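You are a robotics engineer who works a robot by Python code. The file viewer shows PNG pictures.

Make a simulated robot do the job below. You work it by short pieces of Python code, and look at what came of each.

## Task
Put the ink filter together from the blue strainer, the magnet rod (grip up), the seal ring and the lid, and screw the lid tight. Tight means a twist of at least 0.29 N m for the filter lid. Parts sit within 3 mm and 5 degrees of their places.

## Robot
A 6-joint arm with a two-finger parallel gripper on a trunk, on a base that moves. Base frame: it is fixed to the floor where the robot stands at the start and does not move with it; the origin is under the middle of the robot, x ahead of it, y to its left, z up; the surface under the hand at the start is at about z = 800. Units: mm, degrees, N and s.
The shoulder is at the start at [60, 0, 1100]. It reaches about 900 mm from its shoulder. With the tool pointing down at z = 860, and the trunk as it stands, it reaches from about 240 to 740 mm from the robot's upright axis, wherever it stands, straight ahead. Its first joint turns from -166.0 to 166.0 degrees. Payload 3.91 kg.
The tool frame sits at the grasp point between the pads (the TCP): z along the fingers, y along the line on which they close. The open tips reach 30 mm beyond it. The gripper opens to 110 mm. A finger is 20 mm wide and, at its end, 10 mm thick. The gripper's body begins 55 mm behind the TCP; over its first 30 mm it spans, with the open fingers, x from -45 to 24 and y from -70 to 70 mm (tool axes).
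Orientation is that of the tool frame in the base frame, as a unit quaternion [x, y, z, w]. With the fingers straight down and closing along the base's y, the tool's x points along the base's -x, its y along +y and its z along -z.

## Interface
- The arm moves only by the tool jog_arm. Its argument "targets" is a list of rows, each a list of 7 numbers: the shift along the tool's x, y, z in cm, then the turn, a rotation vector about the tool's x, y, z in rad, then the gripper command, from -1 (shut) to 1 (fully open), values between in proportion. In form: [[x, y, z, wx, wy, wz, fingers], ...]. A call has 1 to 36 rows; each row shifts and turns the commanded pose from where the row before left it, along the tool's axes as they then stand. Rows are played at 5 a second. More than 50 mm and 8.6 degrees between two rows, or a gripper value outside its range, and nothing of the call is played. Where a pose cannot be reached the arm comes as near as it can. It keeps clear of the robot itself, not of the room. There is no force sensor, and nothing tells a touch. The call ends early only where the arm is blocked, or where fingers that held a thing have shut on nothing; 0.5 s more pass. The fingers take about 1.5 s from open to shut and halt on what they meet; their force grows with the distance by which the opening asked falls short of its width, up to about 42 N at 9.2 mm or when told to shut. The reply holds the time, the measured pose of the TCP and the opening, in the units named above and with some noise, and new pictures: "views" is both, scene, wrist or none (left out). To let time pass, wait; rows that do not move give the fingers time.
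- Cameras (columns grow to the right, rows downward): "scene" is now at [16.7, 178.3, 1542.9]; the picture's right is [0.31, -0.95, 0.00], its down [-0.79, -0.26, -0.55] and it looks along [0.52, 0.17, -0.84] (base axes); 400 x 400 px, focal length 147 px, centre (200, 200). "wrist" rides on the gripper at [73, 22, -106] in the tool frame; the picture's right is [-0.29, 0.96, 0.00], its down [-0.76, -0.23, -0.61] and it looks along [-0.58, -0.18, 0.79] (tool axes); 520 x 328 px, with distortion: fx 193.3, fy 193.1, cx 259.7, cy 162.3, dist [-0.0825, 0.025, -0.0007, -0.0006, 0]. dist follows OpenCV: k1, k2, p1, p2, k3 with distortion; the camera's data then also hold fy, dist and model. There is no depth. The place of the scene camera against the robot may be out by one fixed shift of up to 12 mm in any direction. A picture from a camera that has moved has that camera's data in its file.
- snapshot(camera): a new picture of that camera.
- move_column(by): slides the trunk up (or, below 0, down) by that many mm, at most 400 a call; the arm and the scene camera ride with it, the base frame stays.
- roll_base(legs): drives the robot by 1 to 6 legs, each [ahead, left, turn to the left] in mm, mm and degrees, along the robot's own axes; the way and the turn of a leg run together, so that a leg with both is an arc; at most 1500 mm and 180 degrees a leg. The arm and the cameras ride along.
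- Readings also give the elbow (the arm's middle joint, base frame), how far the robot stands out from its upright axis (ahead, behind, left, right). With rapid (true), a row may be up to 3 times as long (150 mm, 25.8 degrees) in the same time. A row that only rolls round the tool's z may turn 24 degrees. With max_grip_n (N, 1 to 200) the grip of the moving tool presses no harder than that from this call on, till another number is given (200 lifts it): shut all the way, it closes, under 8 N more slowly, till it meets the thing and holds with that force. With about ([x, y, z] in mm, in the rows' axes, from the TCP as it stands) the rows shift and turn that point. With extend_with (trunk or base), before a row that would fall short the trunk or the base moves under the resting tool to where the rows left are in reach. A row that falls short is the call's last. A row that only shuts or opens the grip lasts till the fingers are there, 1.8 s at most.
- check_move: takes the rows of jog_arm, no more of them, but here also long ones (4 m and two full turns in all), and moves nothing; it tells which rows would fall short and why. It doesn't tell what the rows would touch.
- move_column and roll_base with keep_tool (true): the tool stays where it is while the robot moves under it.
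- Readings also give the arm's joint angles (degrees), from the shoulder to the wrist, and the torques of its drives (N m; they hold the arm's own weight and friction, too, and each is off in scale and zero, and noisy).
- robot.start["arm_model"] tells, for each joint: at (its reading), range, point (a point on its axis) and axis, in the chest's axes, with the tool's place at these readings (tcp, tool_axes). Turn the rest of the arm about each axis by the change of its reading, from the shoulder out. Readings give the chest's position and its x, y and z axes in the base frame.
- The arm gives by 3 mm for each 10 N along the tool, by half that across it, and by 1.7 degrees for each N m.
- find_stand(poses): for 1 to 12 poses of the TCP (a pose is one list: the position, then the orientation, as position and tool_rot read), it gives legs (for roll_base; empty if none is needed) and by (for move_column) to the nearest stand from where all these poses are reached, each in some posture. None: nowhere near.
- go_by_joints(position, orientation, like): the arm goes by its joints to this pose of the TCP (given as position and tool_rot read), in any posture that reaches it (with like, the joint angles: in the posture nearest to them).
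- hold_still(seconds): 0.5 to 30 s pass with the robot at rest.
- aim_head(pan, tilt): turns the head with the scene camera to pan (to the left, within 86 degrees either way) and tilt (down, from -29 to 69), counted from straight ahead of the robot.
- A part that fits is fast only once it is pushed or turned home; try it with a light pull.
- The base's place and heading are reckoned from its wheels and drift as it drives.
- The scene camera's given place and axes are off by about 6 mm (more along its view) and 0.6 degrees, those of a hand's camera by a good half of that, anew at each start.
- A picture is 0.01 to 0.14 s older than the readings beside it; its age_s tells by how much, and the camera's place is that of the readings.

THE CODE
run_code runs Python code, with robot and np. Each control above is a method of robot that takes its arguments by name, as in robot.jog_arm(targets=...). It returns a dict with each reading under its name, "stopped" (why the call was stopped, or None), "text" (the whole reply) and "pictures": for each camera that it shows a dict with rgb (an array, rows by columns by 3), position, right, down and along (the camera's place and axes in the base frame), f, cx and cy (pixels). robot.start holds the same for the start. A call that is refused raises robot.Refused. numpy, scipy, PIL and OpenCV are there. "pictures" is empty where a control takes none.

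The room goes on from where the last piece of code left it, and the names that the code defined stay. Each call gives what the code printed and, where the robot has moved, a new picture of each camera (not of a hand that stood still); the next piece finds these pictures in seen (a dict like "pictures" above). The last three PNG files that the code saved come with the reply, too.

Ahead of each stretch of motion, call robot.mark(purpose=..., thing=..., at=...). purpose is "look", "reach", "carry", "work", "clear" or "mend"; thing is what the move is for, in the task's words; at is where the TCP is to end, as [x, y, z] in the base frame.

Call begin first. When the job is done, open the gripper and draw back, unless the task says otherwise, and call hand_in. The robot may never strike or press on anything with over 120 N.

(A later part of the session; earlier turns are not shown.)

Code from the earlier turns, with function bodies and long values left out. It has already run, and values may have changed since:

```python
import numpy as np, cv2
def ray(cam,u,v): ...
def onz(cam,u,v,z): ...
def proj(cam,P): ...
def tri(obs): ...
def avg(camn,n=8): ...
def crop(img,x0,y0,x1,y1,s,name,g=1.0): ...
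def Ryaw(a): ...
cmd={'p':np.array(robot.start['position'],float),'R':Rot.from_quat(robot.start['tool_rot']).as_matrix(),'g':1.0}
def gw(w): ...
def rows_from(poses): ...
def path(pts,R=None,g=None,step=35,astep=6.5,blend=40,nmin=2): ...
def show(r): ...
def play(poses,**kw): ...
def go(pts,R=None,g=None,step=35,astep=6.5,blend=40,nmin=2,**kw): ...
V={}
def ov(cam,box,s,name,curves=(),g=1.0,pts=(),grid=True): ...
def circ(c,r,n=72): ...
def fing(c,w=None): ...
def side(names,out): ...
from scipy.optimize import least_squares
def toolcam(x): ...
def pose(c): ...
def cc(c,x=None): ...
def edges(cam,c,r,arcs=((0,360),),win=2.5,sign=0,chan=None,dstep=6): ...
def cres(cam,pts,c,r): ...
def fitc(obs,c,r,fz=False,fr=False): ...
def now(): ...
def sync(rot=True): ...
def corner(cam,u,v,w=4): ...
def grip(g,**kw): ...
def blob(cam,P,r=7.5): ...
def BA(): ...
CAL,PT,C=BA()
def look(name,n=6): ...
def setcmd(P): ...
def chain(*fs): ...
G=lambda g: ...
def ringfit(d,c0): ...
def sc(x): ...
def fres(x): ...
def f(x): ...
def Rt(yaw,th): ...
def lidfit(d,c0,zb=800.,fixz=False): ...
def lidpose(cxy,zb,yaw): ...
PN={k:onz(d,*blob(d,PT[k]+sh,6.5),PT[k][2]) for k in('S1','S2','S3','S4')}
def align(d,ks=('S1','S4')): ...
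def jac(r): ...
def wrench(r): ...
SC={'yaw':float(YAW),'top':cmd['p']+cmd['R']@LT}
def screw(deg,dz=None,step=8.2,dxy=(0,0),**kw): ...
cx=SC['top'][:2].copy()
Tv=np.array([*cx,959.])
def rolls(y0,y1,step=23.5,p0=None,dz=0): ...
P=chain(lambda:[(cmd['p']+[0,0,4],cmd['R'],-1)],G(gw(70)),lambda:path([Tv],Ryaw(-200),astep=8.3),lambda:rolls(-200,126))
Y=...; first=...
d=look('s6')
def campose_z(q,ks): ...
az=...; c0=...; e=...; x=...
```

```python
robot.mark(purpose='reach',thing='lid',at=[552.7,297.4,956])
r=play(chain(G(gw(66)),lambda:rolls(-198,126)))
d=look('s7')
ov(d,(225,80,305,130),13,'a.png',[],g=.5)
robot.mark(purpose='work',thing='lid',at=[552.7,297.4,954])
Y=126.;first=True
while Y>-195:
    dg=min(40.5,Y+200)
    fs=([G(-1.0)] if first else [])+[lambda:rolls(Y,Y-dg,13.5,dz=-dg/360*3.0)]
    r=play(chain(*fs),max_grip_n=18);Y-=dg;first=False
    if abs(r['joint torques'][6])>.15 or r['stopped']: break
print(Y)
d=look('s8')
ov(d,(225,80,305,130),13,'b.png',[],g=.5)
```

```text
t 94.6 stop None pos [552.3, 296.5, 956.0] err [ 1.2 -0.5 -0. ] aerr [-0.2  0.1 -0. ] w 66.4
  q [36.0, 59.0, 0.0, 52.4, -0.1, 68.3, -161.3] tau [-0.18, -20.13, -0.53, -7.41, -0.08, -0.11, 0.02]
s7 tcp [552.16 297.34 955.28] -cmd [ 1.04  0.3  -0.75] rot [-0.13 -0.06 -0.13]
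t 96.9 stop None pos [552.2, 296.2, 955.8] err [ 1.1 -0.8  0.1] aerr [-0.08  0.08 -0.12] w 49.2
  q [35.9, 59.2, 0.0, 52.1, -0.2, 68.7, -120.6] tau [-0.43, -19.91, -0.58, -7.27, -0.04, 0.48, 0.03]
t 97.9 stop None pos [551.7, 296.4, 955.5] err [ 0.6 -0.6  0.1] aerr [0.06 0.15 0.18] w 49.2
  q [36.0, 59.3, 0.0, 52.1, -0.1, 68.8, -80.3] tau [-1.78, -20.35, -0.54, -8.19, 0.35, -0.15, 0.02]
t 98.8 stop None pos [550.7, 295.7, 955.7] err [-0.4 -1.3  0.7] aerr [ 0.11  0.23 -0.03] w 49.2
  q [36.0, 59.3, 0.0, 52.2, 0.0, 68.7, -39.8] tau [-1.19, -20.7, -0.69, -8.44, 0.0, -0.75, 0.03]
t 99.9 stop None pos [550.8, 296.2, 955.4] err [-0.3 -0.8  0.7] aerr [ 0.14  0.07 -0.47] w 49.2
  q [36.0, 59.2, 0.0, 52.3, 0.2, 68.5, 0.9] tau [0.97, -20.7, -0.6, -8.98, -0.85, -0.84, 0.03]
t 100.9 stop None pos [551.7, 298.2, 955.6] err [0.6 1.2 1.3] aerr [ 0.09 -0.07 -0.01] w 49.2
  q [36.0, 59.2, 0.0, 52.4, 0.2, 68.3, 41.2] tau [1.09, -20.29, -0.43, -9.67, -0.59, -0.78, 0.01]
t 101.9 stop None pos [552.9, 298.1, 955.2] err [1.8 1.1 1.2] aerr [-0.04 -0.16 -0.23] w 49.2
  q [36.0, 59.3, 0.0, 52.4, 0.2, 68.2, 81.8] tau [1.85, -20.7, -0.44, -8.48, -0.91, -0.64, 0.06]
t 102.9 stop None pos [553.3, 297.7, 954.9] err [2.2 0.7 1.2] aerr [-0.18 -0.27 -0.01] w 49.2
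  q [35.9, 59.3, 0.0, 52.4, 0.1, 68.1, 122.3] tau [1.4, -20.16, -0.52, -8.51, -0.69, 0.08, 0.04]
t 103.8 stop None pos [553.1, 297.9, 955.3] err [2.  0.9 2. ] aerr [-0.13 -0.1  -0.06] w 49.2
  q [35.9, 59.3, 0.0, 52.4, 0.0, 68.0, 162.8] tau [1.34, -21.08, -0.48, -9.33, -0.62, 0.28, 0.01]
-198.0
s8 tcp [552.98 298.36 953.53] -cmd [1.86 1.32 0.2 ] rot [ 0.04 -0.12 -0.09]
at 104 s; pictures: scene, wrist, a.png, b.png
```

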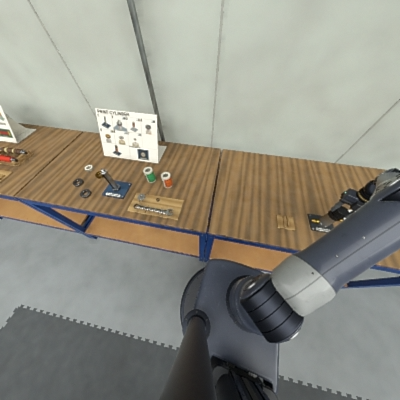

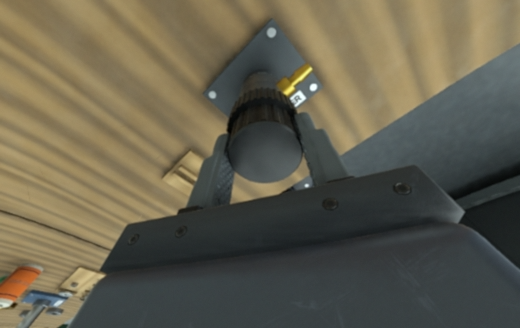

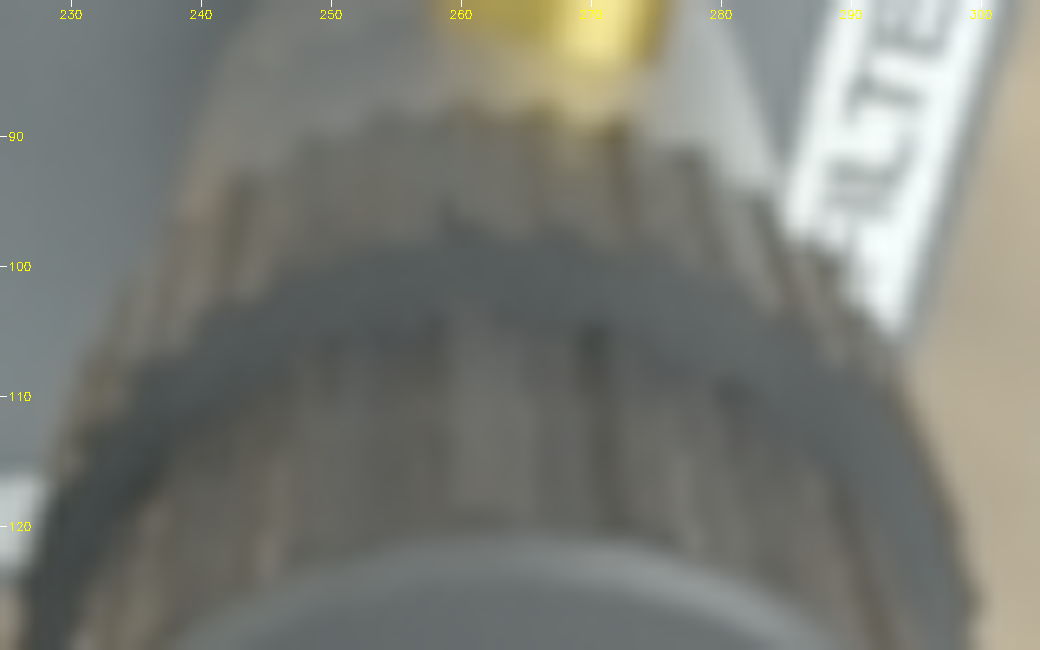

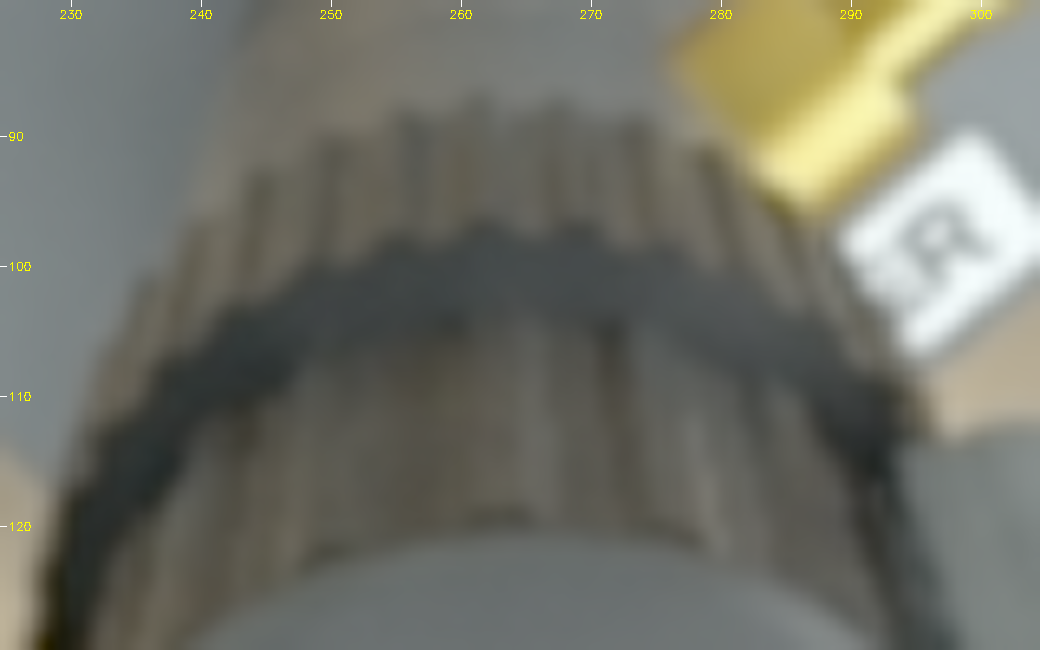

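```python
robot.mark(purpose='reach',thing='lid',at=[552.7,297.4,954])
r=play(chain(G(gw(66)),lambda:rolls(-198,126,dz=.5)))
d=look('s9')
ov(d,(225,80,305,130),13,'a.png',[],g=.5)
robot.mark(purpose='work',thing='lid',at=[552.7,297.4,952])
Y=126.;first=True
while Y>-195:
    dg=min(54,Y+200)
    fs=([G(-1.0)] if first else [])+[lambda:rolls(Y,Y-dg,13.5,dz=-dg/360*2.6)]
    r=play(chain(*fs),max_grip_n=18);Y-=dg;first=False
    if abs(r['joint torques'][6])>.13 or r['stopped']: break
print(Y)
d=look('s10')
ov(d,(225,80,305,130),13,'b.png',[],g=.5)
```

```text
t 107.4 stop None pos [551.4, 296.3, 954.6] err [ 0.3 -0.7  0.8] aerr [0.1 0.2 0.1] w 66.0
  q [36.0, 59.4, 0.0, 52.1, 0.0, 68.7, -161.4] tau [-0.59, -20.22, -0.39, -7.41, -0.08, -0.14, 0.05]
s9 tcp [552.23 297.45 953.14] -cmd [ 1.11  0.42 -0.69] rot [0.14 0.12 0.04]
t 109.9 stop None pos [552.2, 298.3, 954.1] err [1.1 1.3 0.7] aerr [-0.04  0.25 -0.39] w 49.2
  q [36.0, 59.4, 0.0, 52.1, -0.1, 68.5, -107.0] tau [0.52, -20.23, -0.43, -8.14, -0.34, -0.54, -0.11]
t 111.1 stop None pos [552.0, 296.9, 954.2] err [ 0.9 -0.1  1.1] aerr [0.   0.   0.76] w 49.5
  q [36.0, 59.3, 0.0, 52.4, 0.0, 68.3, -54.2] tau [0.31, -20.71, -0.56, -8.88, 0.01, -0.64, 0.55]
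18.0
s10 tcp [551.69 295.9  953.17] -cmd [ 0.57 -1.14  0.12] rot [ 0.07 -0.06  0.82]
at 111 s; pictures: scene, wrist, a.png, b.png
```

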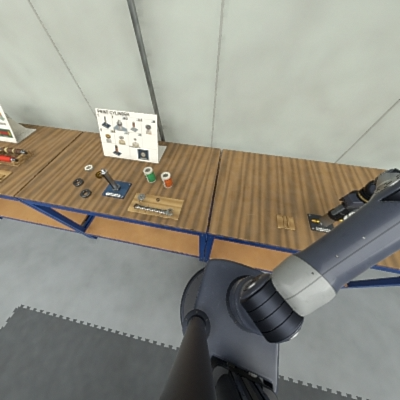

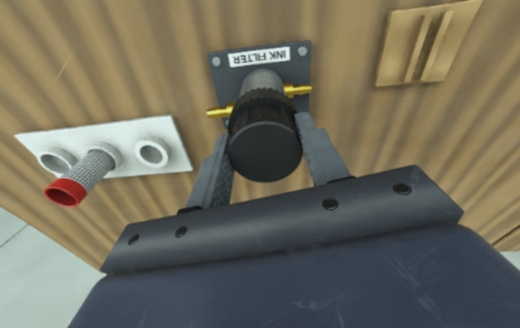

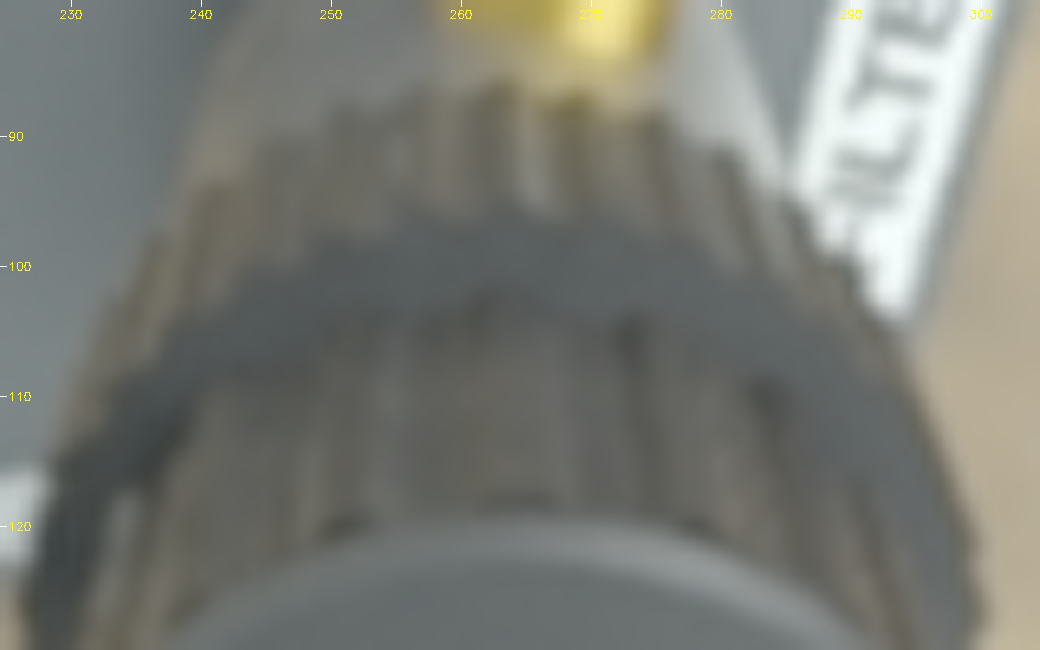

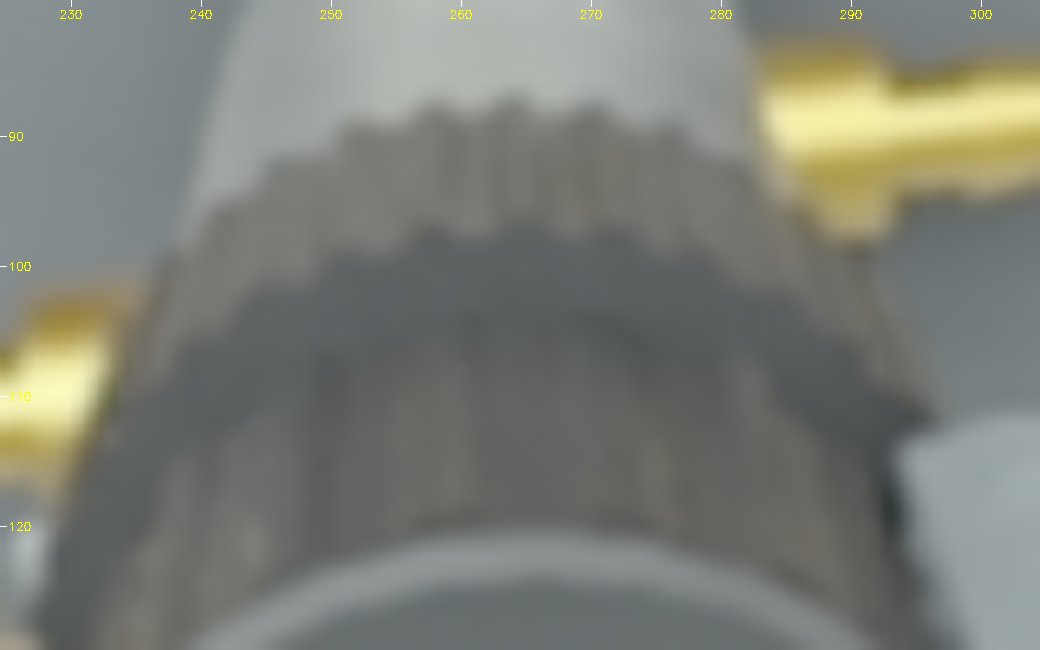

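```python
robot.mark(purpose='work',thing='lid',at=[552.2,297,954])
r=go([cmd['p']+[0,0,3.5]],step=3)
d=look('s11')
for k in('s10','s11'):
    q=C[k];c0=q['tcp']+[0,0,-3.5];az=np.degrees(np.arctan2(*(c0-q['position'])[1::-1]))
    e=edges(q,c0,25,((az-45,az+30),),3,1,(1,0,0));x=fitc([(q,e)],c0,24.9,fz=True,fr=True);print(q['R'].T@(x[:3]-q['tcp']),[blob(q,PN[n],6.5).round(2) for n in('S1','S2')])
ov(d,(225,80,305,130),13,'b.png',[],g=.5)
```

```text
t 111.5 stop None pos [552.0, 297.0, 954.2] err [ 0.9 -0.  -2.4] aerr [-0.02  0.11  0.53] w 49.2
  q [36.0, 59.2, 0.0, 52.5, 0.0, 68.3, -54.0] tau [-0.18, -24.6, -0.41, -10.87, -0.01, -0.54, 0.5]
s11 tcp [552.78 296.27 952.86] -cmd [ 1.66 -0.77 -3.69] rot [-0.   -0.05  0.57]
fit [552.11 296.44 949.67  24.9 ] rms 0.08 n 13
[-0.56975003  0.3754809   3.50107937] [array([215.76,  60.89]), array([302.01,  50.6 ])]
fit [553.2  296.81 949.36  24.9 ] rms 0.09 n 13
[-0.56281245  0.37904386  3.50034437] [array([215.64,  61.23]), array([301.81,  50.58])]
at 112 s; pictures: scene, wrist, b.png
```

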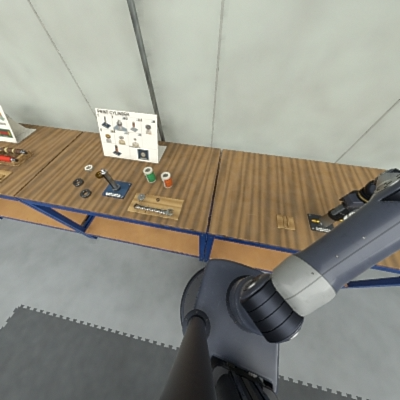

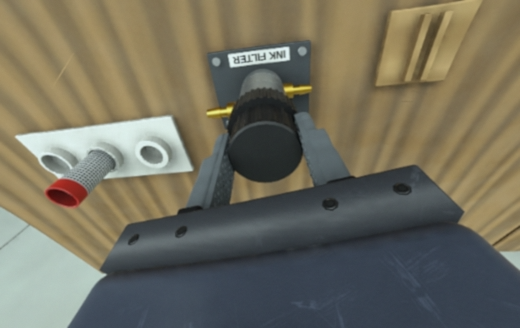

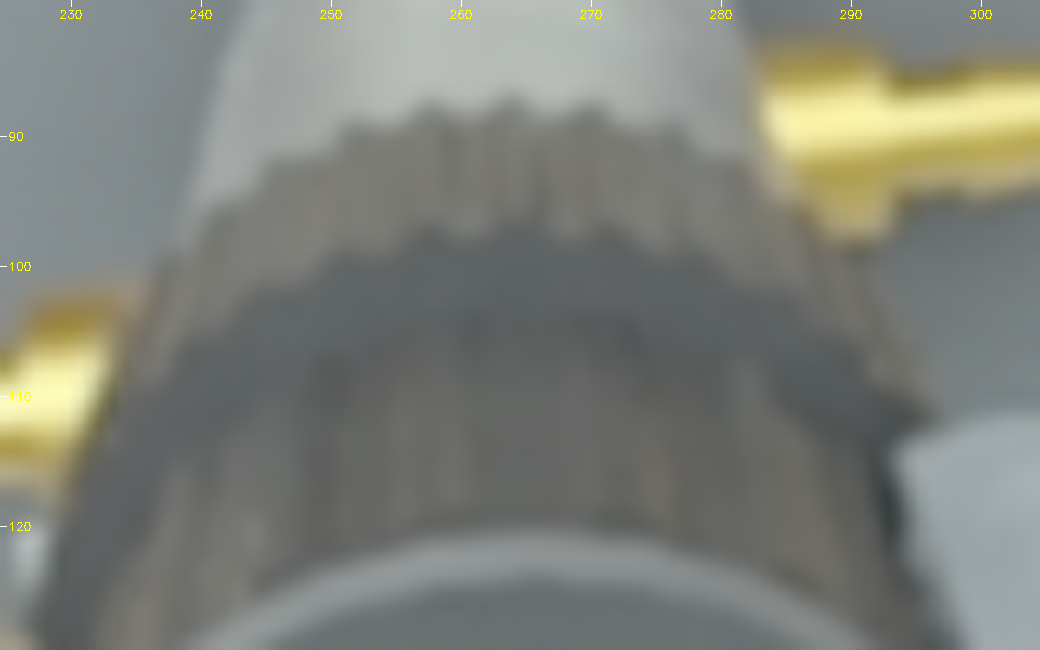

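```python
robot.mark(purpose='clear',thing='lid',at=[500,335,1080])
r=play(chain(G(gw(80)),lambda:path([(*cmd['p'][:2],1030),(500,335,1080)],g=1.0,blend=30)),max_grip_n=200)
d=look('f1')
ov(d,(170,60,310,200),7,'a.png',[circ((552.6,297.4,949.6),25),circ((552.6,297.4,898),29.3)],g=.6)
S4=avg('scene',8);crop(S4['rgb'],270,170,400,260,8,'b.png')
```

```text
t 113.8 stop None pos [501.2, 335.1, 1081.8] err [1.2 0.1 1.8] aerr [-0.11 -0.02 -0.05] w 110.1
  q [35.8, 40.9, 0.0, 62.8, -0.1, 76.3, -53.0] tau [-0.27, -16.11, -0.45, -8.42, -0.04, 0.07, -0.03]
f1 tcp [ 501.66  334.55 1079.73] -cmd [ 1.66 -0.45 -0.27] rot [-0.08 -0.01 -0.1 ]
at 114 s; pictures: scene, wrist, a.png, b.png
```

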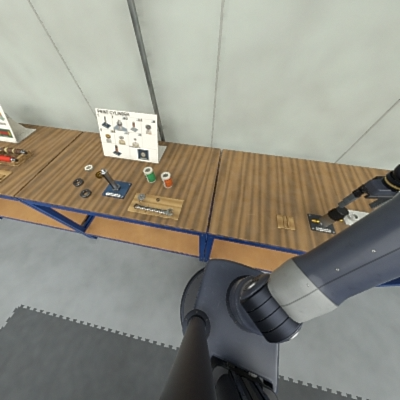

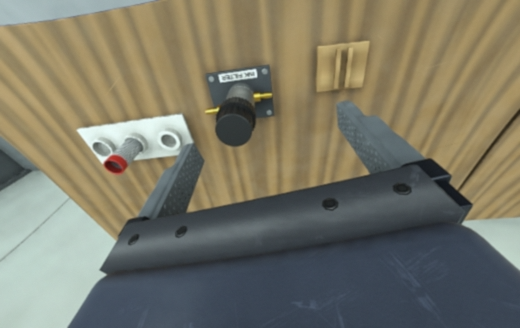

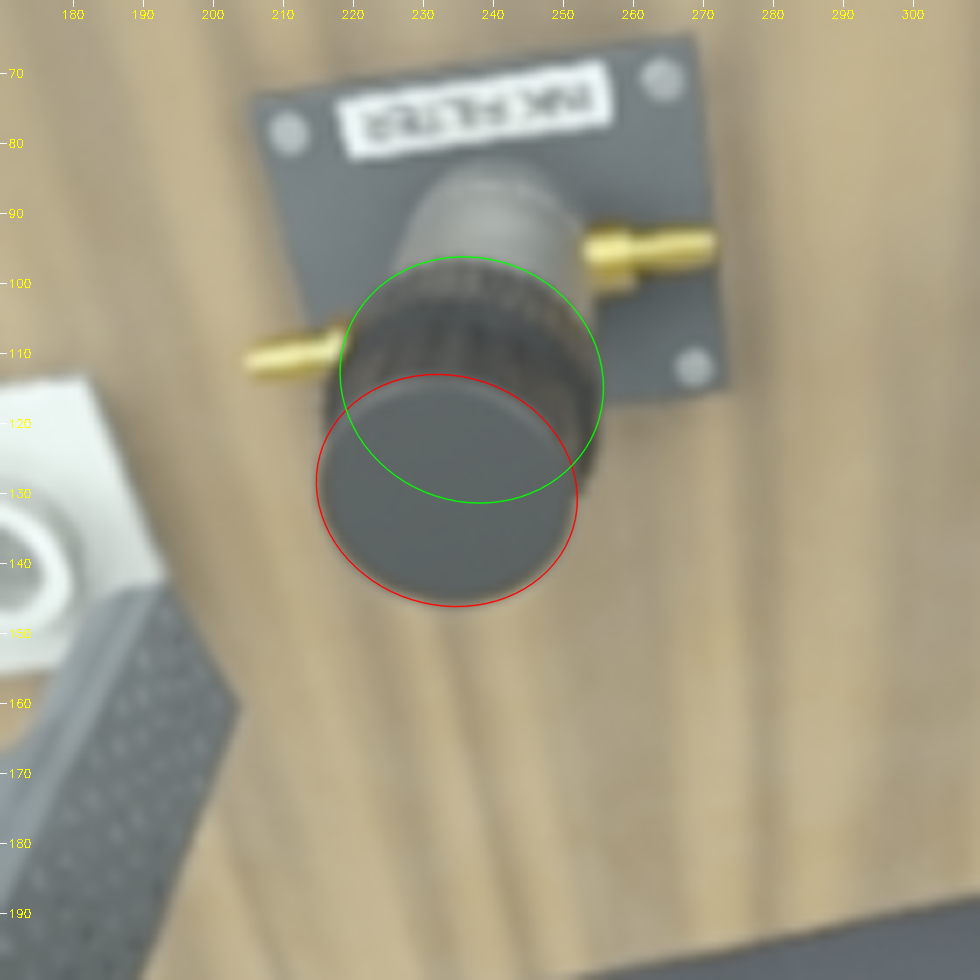

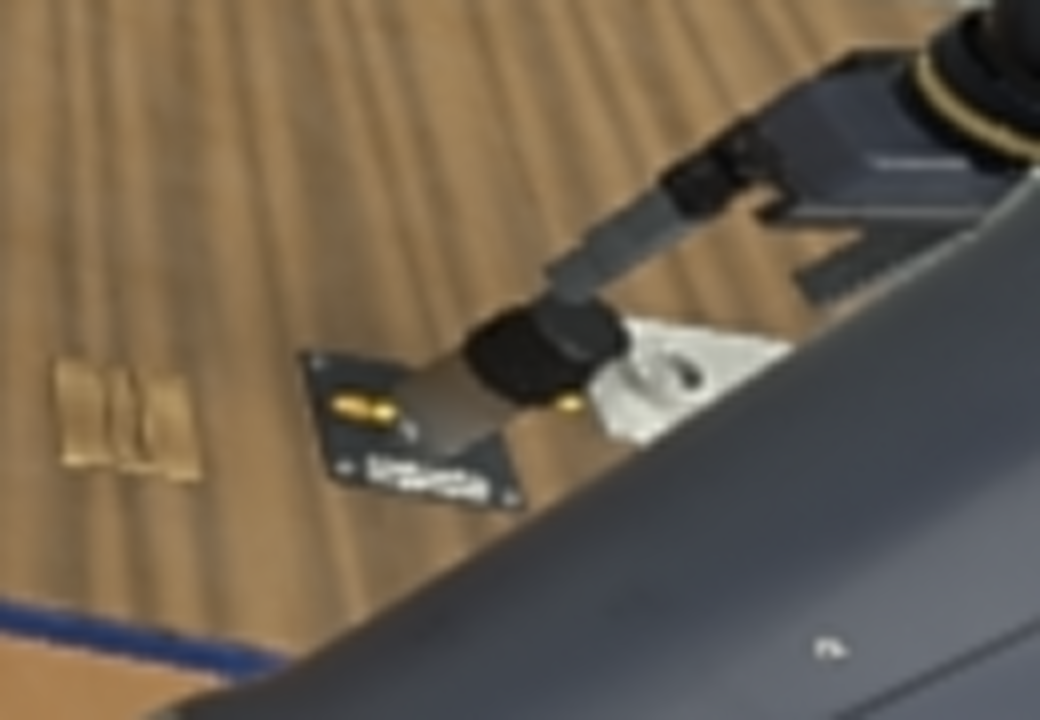

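Request:
hand_in()

```text
Handed in.
```

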